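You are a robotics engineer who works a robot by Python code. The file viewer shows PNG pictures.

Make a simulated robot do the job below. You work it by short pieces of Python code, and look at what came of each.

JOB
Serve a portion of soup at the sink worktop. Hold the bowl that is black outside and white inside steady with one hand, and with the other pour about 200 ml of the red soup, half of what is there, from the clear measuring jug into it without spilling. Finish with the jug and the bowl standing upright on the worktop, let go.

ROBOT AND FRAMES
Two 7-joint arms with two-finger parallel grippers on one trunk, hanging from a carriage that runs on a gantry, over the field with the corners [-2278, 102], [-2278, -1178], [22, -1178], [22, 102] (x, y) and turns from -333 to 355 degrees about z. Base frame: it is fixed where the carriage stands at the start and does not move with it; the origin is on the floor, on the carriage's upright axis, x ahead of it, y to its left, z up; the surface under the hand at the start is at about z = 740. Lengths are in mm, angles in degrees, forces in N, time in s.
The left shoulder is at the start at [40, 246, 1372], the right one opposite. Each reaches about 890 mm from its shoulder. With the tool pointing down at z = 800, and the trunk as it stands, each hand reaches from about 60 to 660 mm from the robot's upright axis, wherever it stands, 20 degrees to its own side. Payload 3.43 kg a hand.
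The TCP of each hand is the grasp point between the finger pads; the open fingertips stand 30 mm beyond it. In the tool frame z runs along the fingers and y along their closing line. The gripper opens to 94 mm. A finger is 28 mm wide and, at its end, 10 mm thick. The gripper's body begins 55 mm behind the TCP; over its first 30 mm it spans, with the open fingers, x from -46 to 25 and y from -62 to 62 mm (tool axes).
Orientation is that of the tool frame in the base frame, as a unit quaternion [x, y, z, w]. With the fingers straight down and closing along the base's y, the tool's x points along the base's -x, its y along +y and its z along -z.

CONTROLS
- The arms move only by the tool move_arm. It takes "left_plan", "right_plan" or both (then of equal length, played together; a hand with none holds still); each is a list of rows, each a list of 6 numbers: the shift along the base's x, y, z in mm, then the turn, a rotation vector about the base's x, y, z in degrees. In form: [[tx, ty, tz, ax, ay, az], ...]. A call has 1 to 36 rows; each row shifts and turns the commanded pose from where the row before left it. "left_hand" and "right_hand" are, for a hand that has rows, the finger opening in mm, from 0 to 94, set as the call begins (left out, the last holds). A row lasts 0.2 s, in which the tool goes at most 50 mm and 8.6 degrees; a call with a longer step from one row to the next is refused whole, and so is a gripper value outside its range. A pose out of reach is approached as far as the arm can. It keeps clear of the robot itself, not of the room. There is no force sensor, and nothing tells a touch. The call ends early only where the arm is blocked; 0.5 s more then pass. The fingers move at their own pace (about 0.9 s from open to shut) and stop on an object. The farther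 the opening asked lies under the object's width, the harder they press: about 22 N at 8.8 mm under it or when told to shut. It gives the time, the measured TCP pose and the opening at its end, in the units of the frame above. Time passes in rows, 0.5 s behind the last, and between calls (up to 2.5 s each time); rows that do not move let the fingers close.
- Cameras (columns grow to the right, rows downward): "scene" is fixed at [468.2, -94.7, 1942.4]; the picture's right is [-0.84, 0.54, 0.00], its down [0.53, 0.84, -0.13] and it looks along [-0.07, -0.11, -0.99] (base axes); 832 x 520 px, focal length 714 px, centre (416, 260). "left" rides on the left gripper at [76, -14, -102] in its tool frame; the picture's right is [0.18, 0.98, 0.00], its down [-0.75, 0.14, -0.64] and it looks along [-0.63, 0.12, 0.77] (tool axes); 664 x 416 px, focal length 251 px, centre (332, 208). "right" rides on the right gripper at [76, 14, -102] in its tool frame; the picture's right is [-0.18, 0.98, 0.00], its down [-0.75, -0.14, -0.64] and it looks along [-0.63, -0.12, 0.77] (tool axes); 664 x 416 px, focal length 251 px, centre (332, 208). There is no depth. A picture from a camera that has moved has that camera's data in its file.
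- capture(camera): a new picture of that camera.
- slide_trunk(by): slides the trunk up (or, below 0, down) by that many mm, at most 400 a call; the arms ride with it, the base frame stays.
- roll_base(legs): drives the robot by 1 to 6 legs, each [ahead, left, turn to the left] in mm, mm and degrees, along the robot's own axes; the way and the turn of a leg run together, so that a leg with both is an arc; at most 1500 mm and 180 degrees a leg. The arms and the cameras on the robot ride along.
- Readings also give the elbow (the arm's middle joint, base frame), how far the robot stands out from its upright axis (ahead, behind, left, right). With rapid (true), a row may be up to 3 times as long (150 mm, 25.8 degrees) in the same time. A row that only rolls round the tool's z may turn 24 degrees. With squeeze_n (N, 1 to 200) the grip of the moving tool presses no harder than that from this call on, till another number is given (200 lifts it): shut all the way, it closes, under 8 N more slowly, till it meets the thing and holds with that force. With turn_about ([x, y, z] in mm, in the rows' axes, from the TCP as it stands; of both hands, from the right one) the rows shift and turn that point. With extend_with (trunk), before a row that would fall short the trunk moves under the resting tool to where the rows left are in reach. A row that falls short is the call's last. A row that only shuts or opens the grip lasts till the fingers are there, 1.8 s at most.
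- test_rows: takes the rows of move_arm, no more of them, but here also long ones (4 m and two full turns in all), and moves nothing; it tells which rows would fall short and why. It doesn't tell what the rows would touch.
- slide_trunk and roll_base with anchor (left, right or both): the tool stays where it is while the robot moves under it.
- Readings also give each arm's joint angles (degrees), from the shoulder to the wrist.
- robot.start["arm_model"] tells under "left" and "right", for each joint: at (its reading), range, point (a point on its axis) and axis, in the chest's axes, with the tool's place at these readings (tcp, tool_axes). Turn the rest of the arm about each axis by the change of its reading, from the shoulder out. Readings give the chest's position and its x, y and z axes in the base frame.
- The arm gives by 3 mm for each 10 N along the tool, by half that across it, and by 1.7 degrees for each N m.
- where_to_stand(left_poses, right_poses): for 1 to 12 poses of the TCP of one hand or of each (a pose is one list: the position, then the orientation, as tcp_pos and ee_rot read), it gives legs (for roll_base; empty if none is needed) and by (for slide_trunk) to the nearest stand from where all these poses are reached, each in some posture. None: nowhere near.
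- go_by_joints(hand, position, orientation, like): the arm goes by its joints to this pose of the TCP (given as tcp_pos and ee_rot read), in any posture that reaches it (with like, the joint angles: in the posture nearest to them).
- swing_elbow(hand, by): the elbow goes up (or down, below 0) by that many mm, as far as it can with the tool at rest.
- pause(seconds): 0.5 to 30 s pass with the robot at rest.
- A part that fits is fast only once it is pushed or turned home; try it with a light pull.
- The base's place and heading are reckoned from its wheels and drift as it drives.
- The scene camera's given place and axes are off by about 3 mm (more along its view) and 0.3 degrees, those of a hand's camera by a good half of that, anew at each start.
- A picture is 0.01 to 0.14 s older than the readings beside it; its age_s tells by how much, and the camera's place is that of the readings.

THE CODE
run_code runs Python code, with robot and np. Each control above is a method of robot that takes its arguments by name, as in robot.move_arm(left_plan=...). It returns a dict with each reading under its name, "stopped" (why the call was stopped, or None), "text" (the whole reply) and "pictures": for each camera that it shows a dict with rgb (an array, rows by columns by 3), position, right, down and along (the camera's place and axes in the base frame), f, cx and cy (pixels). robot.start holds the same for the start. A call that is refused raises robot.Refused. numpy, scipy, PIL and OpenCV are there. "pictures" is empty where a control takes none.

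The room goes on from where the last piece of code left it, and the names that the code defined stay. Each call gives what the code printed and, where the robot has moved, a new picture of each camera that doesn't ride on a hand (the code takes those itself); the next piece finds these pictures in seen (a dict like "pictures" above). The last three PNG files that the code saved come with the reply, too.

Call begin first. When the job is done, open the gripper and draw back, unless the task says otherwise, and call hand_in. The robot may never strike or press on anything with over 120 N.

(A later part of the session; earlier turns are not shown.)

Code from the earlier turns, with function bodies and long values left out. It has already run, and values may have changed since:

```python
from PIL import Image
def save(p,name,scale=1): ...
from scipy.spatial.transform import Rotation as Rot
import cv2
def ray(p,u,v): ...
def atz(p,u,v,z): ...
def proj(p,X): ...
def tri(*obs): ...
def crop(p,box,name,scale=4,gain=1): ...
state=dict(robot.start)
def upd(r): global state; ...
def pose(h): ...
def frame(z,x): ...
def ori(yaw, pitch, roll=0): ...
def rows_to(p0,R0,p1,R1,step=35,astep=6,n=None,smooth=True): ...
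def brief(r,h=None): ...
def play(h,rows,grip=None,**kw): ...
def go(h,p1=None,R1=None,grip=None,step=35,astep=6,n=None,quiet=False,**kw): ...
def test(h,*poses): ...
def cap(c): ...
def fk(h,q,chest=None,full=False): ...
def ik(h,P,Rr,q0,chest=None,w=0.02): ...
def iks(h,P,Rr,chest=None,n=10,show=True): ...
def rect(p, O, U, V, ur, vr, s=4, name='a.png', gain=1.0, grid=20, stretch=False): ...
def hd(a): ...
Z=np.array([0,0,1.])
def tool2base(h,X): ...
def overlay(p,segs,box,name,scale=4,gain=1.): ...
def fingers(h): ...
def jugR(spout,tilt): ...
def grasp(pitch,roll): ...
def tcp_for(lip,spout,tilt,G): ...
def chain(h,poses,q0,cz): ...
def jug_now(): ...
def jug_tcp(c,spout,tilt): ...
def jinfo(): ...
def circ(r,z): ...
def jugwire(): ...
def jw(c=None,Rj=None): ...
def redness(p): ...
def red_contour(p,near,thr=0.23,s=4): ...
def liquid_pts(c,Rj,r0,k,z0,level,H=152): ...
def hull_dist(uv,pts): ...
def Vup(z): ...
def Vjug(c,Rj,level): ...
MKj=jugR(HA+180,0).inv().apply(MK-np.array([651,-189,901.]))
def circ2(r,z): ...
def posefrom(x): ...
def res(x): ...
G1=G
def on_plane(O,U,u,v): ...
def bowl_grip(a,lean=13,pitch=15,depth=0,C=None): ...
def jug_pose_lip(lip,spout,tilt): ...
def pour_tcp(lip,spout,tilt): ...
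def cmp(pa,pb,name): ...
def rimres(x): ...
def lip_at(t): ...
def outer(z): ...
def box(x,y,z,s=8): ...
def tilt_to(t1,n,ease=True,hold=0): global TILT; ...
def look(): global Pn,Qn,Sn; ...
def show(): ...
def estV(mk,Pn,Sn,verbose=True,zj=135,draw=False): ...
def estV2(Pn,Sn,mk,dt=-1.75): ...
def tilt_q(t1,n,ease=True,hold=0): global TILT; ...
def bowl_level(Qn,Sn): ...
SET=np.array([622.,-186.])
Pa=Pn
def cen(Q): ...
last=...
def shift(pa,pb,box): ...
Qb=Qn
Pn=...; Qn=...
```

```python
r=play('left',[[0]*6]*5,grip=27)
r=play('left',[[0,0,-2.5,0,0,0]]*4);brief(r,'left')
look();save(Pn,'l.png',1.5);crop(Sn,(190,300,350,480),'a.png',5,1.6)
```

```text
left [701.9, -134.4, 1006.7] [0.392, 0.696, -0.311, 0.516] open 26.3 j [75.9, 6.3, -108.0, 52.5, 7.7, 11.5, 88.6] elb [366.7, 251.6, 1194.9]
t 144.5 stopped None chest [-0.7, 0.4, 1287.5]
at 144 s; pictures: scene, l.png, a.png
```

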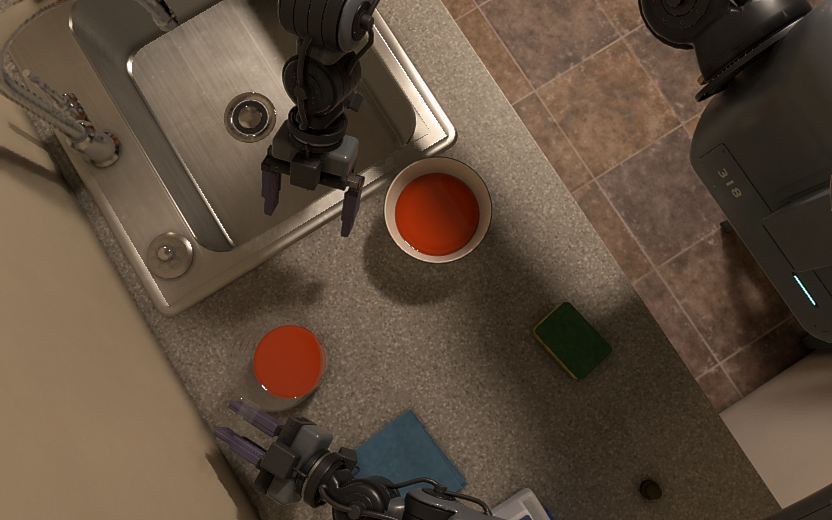

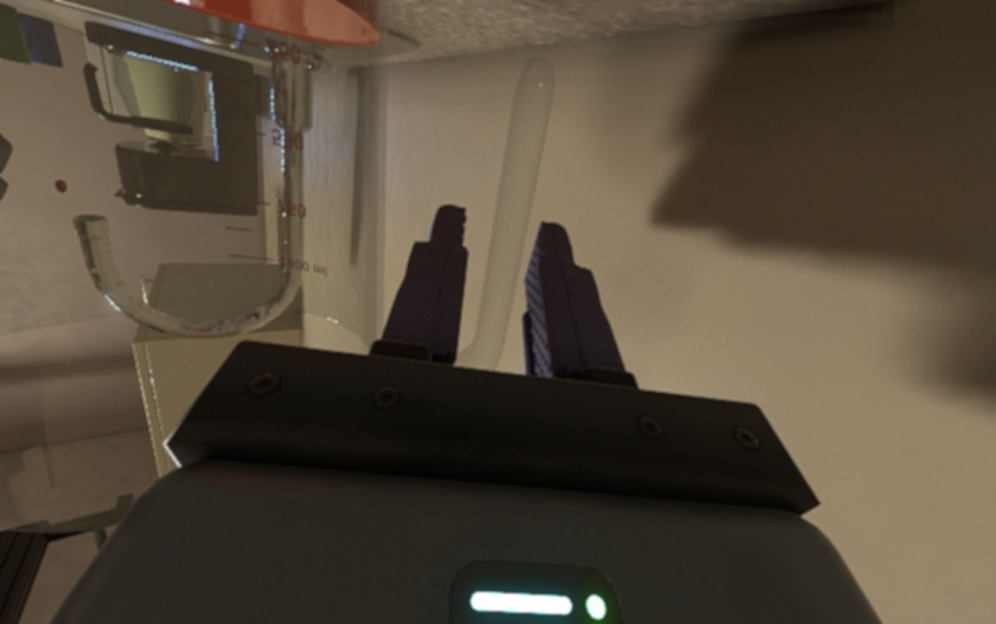

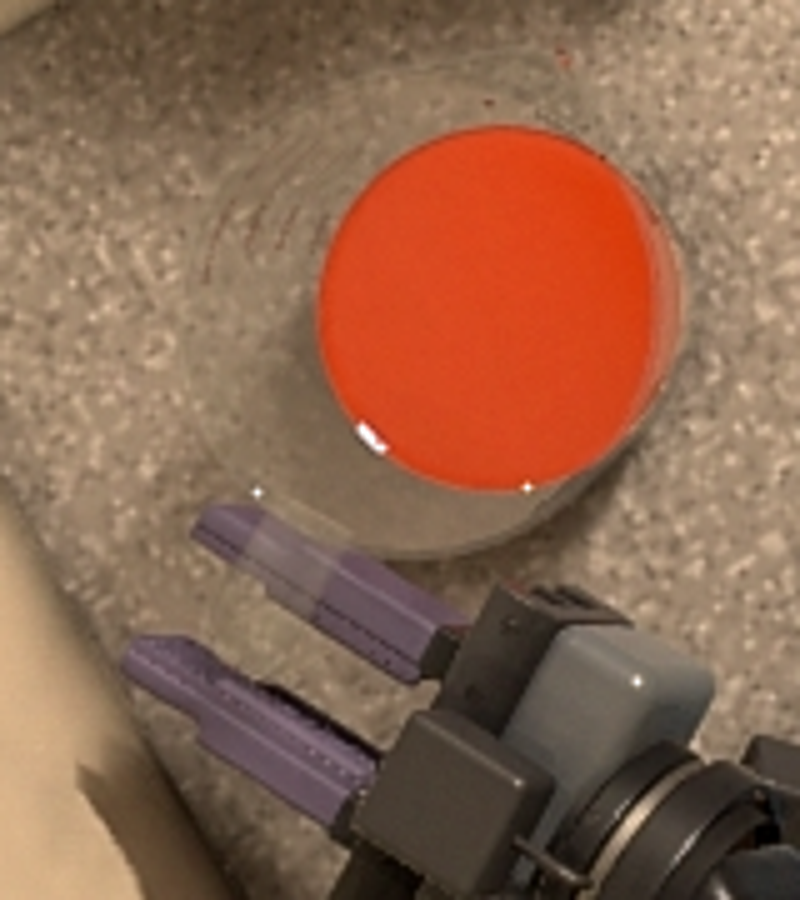

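```python
Pflat=Pn
pL,RL=pose('left')
go('left',pL-RL.apply([0,0,85]),RL,n=12)
pL,RL=pose('left')
go('left',[580,-65,1060],ori(-55,48),grip=94)
look()
rect(Pn,[620,-185,0],hd(33),Z,(-80,110),(880,1070),5,'a.png',stretch=(20,170));
crop(Pflat,(130,0,270,110),'b.png',7,1.6)
crop(Qn,(290,110,430,260),'c.png',7,1.4)
```

```text
left [664.2, -63.4, 1030.9] [0.391, 0.696, -0.31, 0.516] open 26.3 j [81.2, 22.5, -111.2, 75.7, 9.5, 5.2, 88.0] elb [361.6, 349.0, 1227.7]
t 147.1 stopped None chest [-0.6, -0.5, 1289.1]
left [578.4, -62.8, 1058.6] [0.423, 0.81, -0.185, 0.362] open 93.3 j [98.1, 22.8, -110.5, 97.0, -26.4, -10.4, 106.5] elb [361.2, 351.5, 1325.7]
t 148.8 stopped None chest [-0.5, 1.0, 1289.8]
at 149 s; pictures: scene, a.png, b.png, c.png
```

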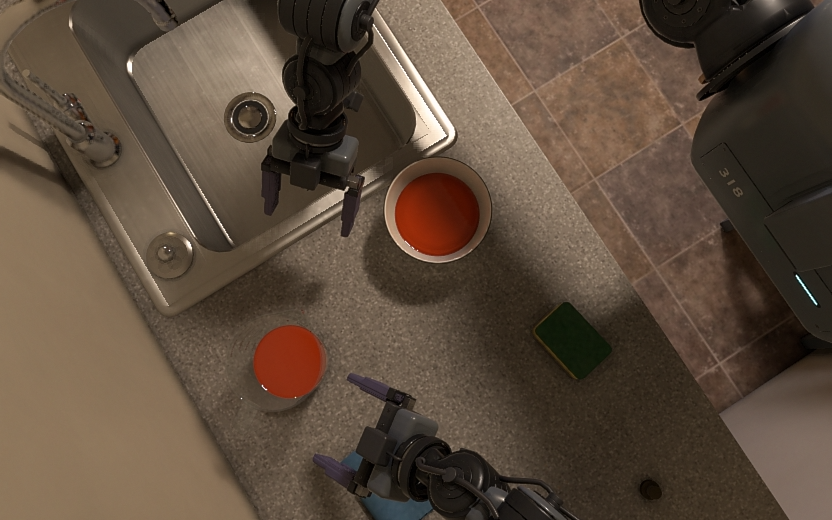

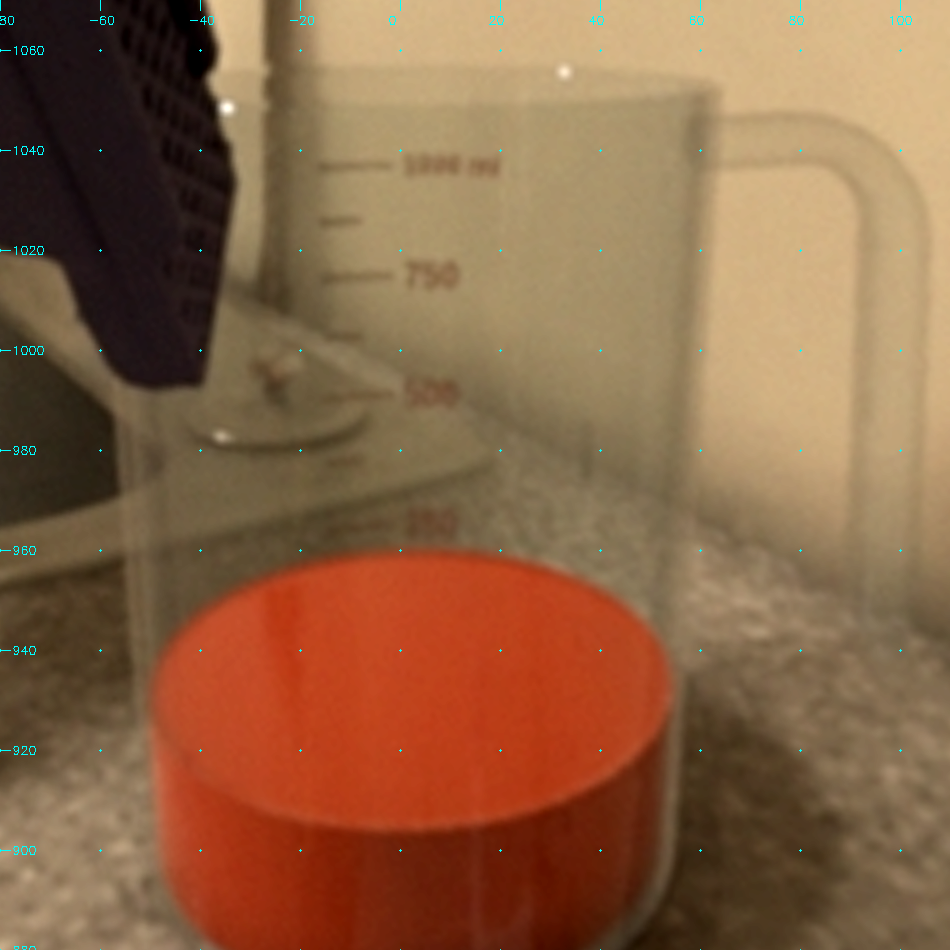

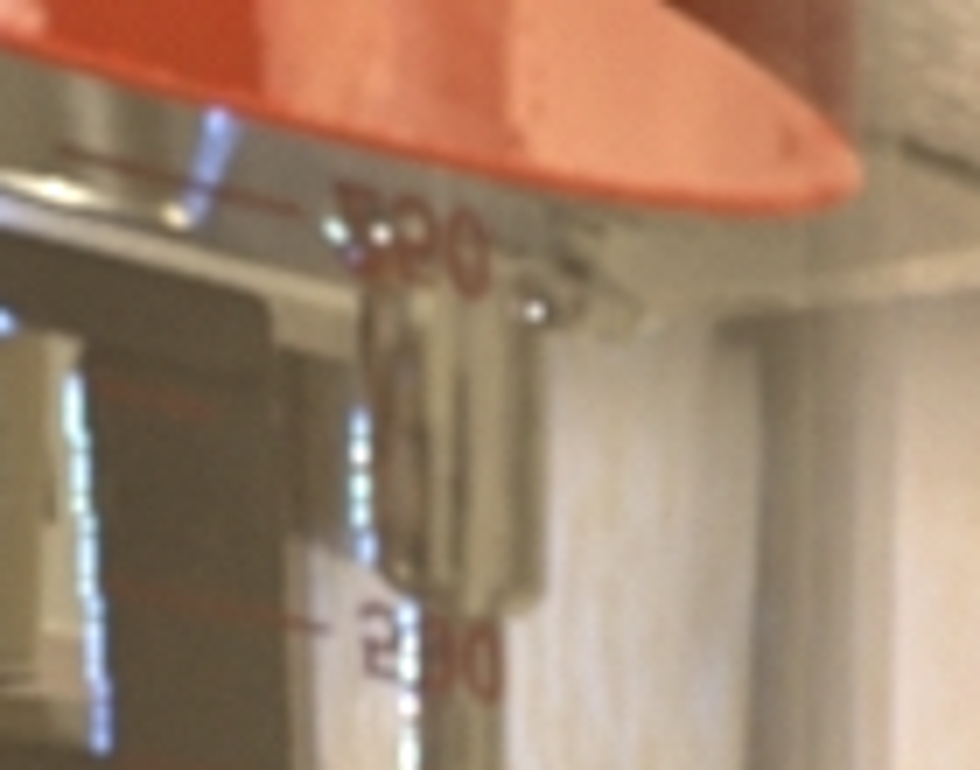

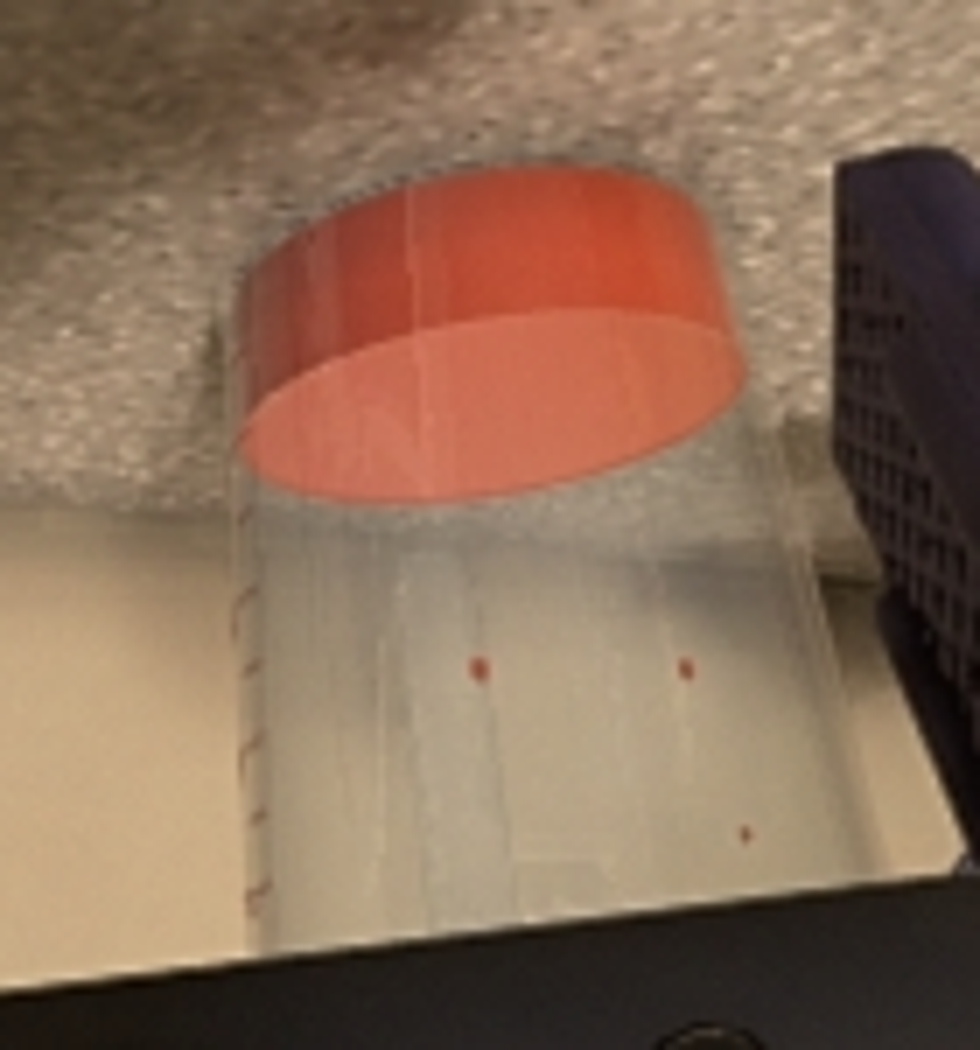

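```python
go('left',[480,60,1230],ori(-45,30),grip=94)
go('right',[380,-430,1200],ori(30,15),grip=94)
upd(robot.pause(seconds=2));look()
save(Sn,'a.png',2)
Image.fromarray(np.vstack([Pn['rgb'],Qn['rgb']])).resize((996,1248),Image.LANCZOS).save('b.png')
crop(Sn,(200,130,560,430),'c.png',3.5,1.5)
```

```text
STOP time_s: 150.6
left_tcp_pos: [511.8, 17.9, 1174.9]
left_ee_rot: [0.389, 0.867, -0.129, 0.282]
left_opening: 93.3
left_joint angles: [117.5, 32.7, -104.8, 113.5, -50.8, 0.7, 127.1]
left_elbow: [310.0, 403.7, 1419.6]
right_tcp_pos: [481.1, -336.1, 1029.8]
right_ee_rot: [-0.337, 0.883, 0.117, 0.305]
right_opening: 93.9
right_joint angles: [31.6, 79.3, -34.0, 117.4, -54.8, -2.0, 78.0]
right_elbow: [106.3, -574.6, 1232.9]
left joints allow a turn about the tool's z of: [310.0, -50.0]
trunk travel left (down, up): [-440.0, 341.0]
robot x, y, heading: [0.0, 4.5, -0.0]
stands out: [573.0, 94.0, 475.0, 652.0]
chest position: [-0.3, -0.3, 1286.3]
chest axes: [[1.0, -0.0001, 0.0], [0.0001, 1.0, -0.0004], [0.0, 0.0004, 1.0]]
stopped in row 8 (left hand): the arm was blocked; the commanded pose is now the measured one
left [511.8, 17.9, 1174.9] [0.389, 0.867, -0.129, 0.282] open 93.3 j [117.5, 32.7, -104.8, 113.5, -50.8, 0.7, 127.1] elb [310.0, 403.7, 1419.6]
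t 150.6 stopped stopped in row 8 (left hand): the arm was blocked; the commanded pose is now the measured one chest [-0.3, -0.3, 1286.3]
right [400.6, -406.6, 1160.4] [-0.275, 0.945, 0.053, 0.167] open 93.9 j [166.1, 84.2, -144.8, 122.7, -84.1, 15.4, 96.2] elb [76.9, -580.1, 1328.3]
t 155.6 stopped None chest [0.6, -0.0, 1285.0]
at 158 s; pictures: scene, a.png, b.png, c.png
```

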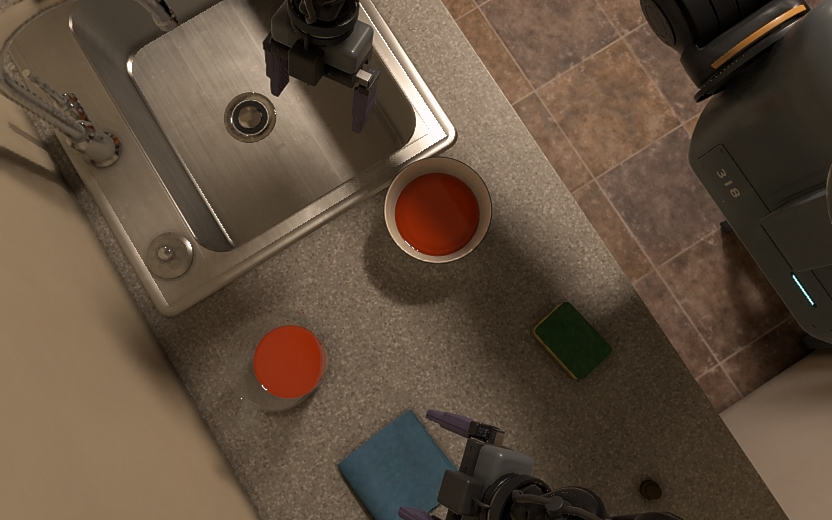

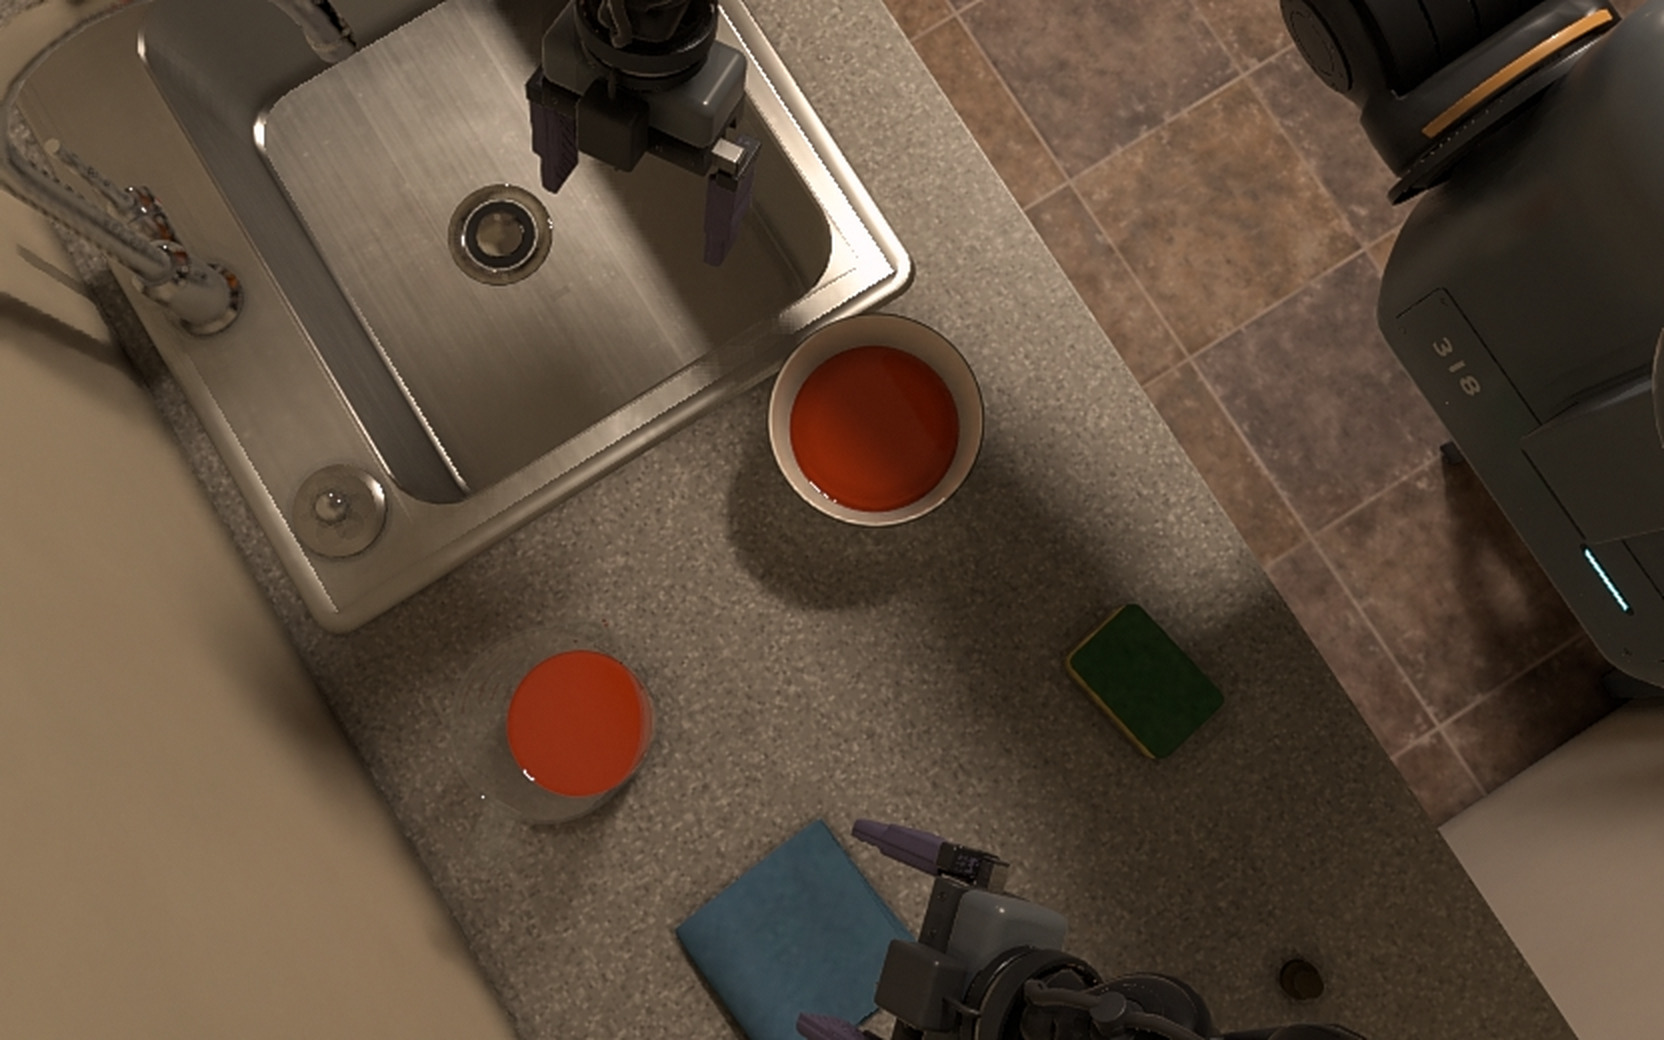

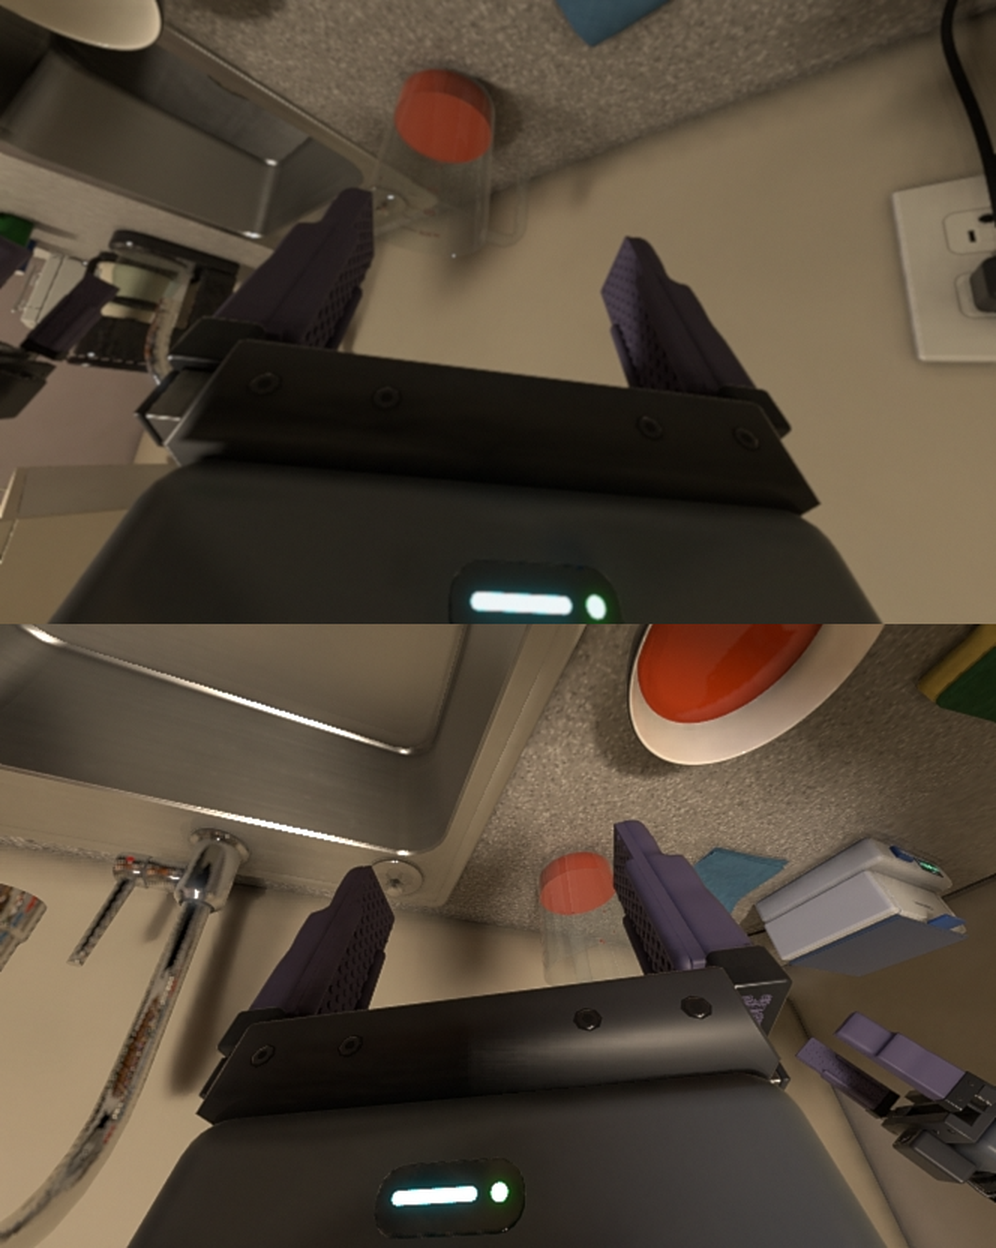

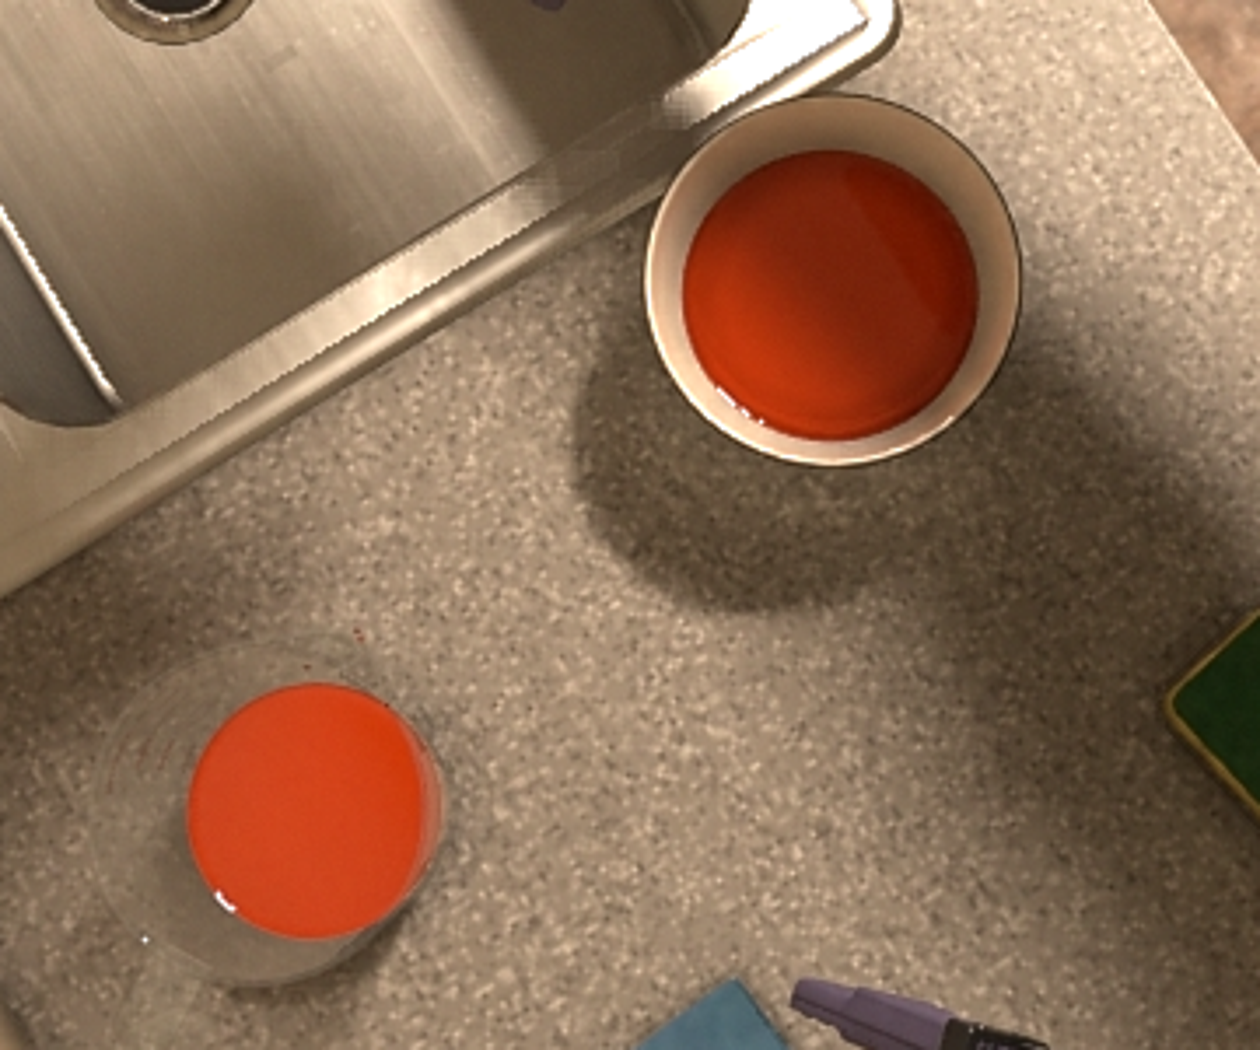

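```python
print(state['stands out'],state['left_elbow'])
pL,RL=pose('left')
r=go('left',pL+[8,-65,0],RL,n=10);print(r['stands out'])
upd(robot.pause(seconds=1));look();brief(state)
save(Sn,'a.png',1.5)
```

```text
[573.0, 94.0, 475.0, 655.0] [310.8, 406.0, 1416.5]
left [520.8, -47.4, 1175.7] [0.389, 0.868, -0.129, 0.282] open 93.3 j [115.9, 21.7, -102.9, 105.6, -51.5, 0.0, 130.6] elb [336.2, 342.1, 1423.2]
t 159.9 stopped None chest [-0.3, -0.6, 1286.6]
[582.0, 94.0, 409.0, 655.0]
left [520.7, -47.3, 1175.6] [0.389, 0.868, -0.129, 0.282] open 93.3 j [115.9, 21.8, -102.9, 105.7, -51.5, -0.1, 130.5] elb [336.2, 342.1, 1423.2]
right [400.2, -407.0, 1161.5] [-0.277, 0.945, 0.053, 0.168] open 93.9 j [165.9, 84.5, -144.8, 122.7, -84.1, 15.1, 96.0] elb [72.4, -584.2, 1326.9]
t 160.9 stopped None chest [-0.3, -0.6, 1286.6]
at 161 s; pictures: scene, a.png
```

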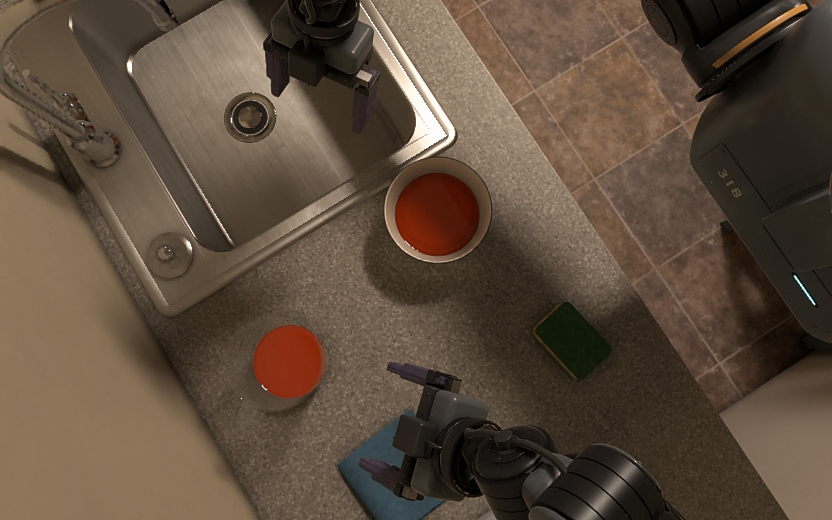

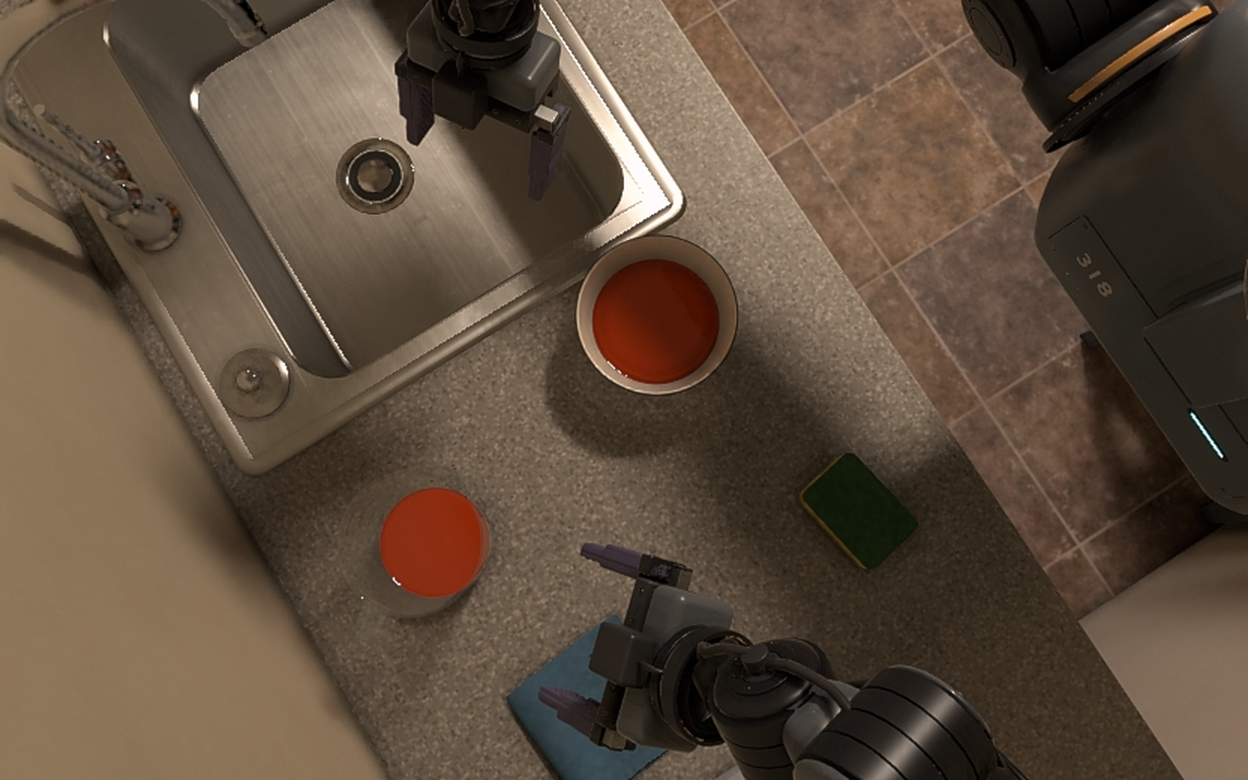

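Request:
hand_in()

```text
Handed in.
```

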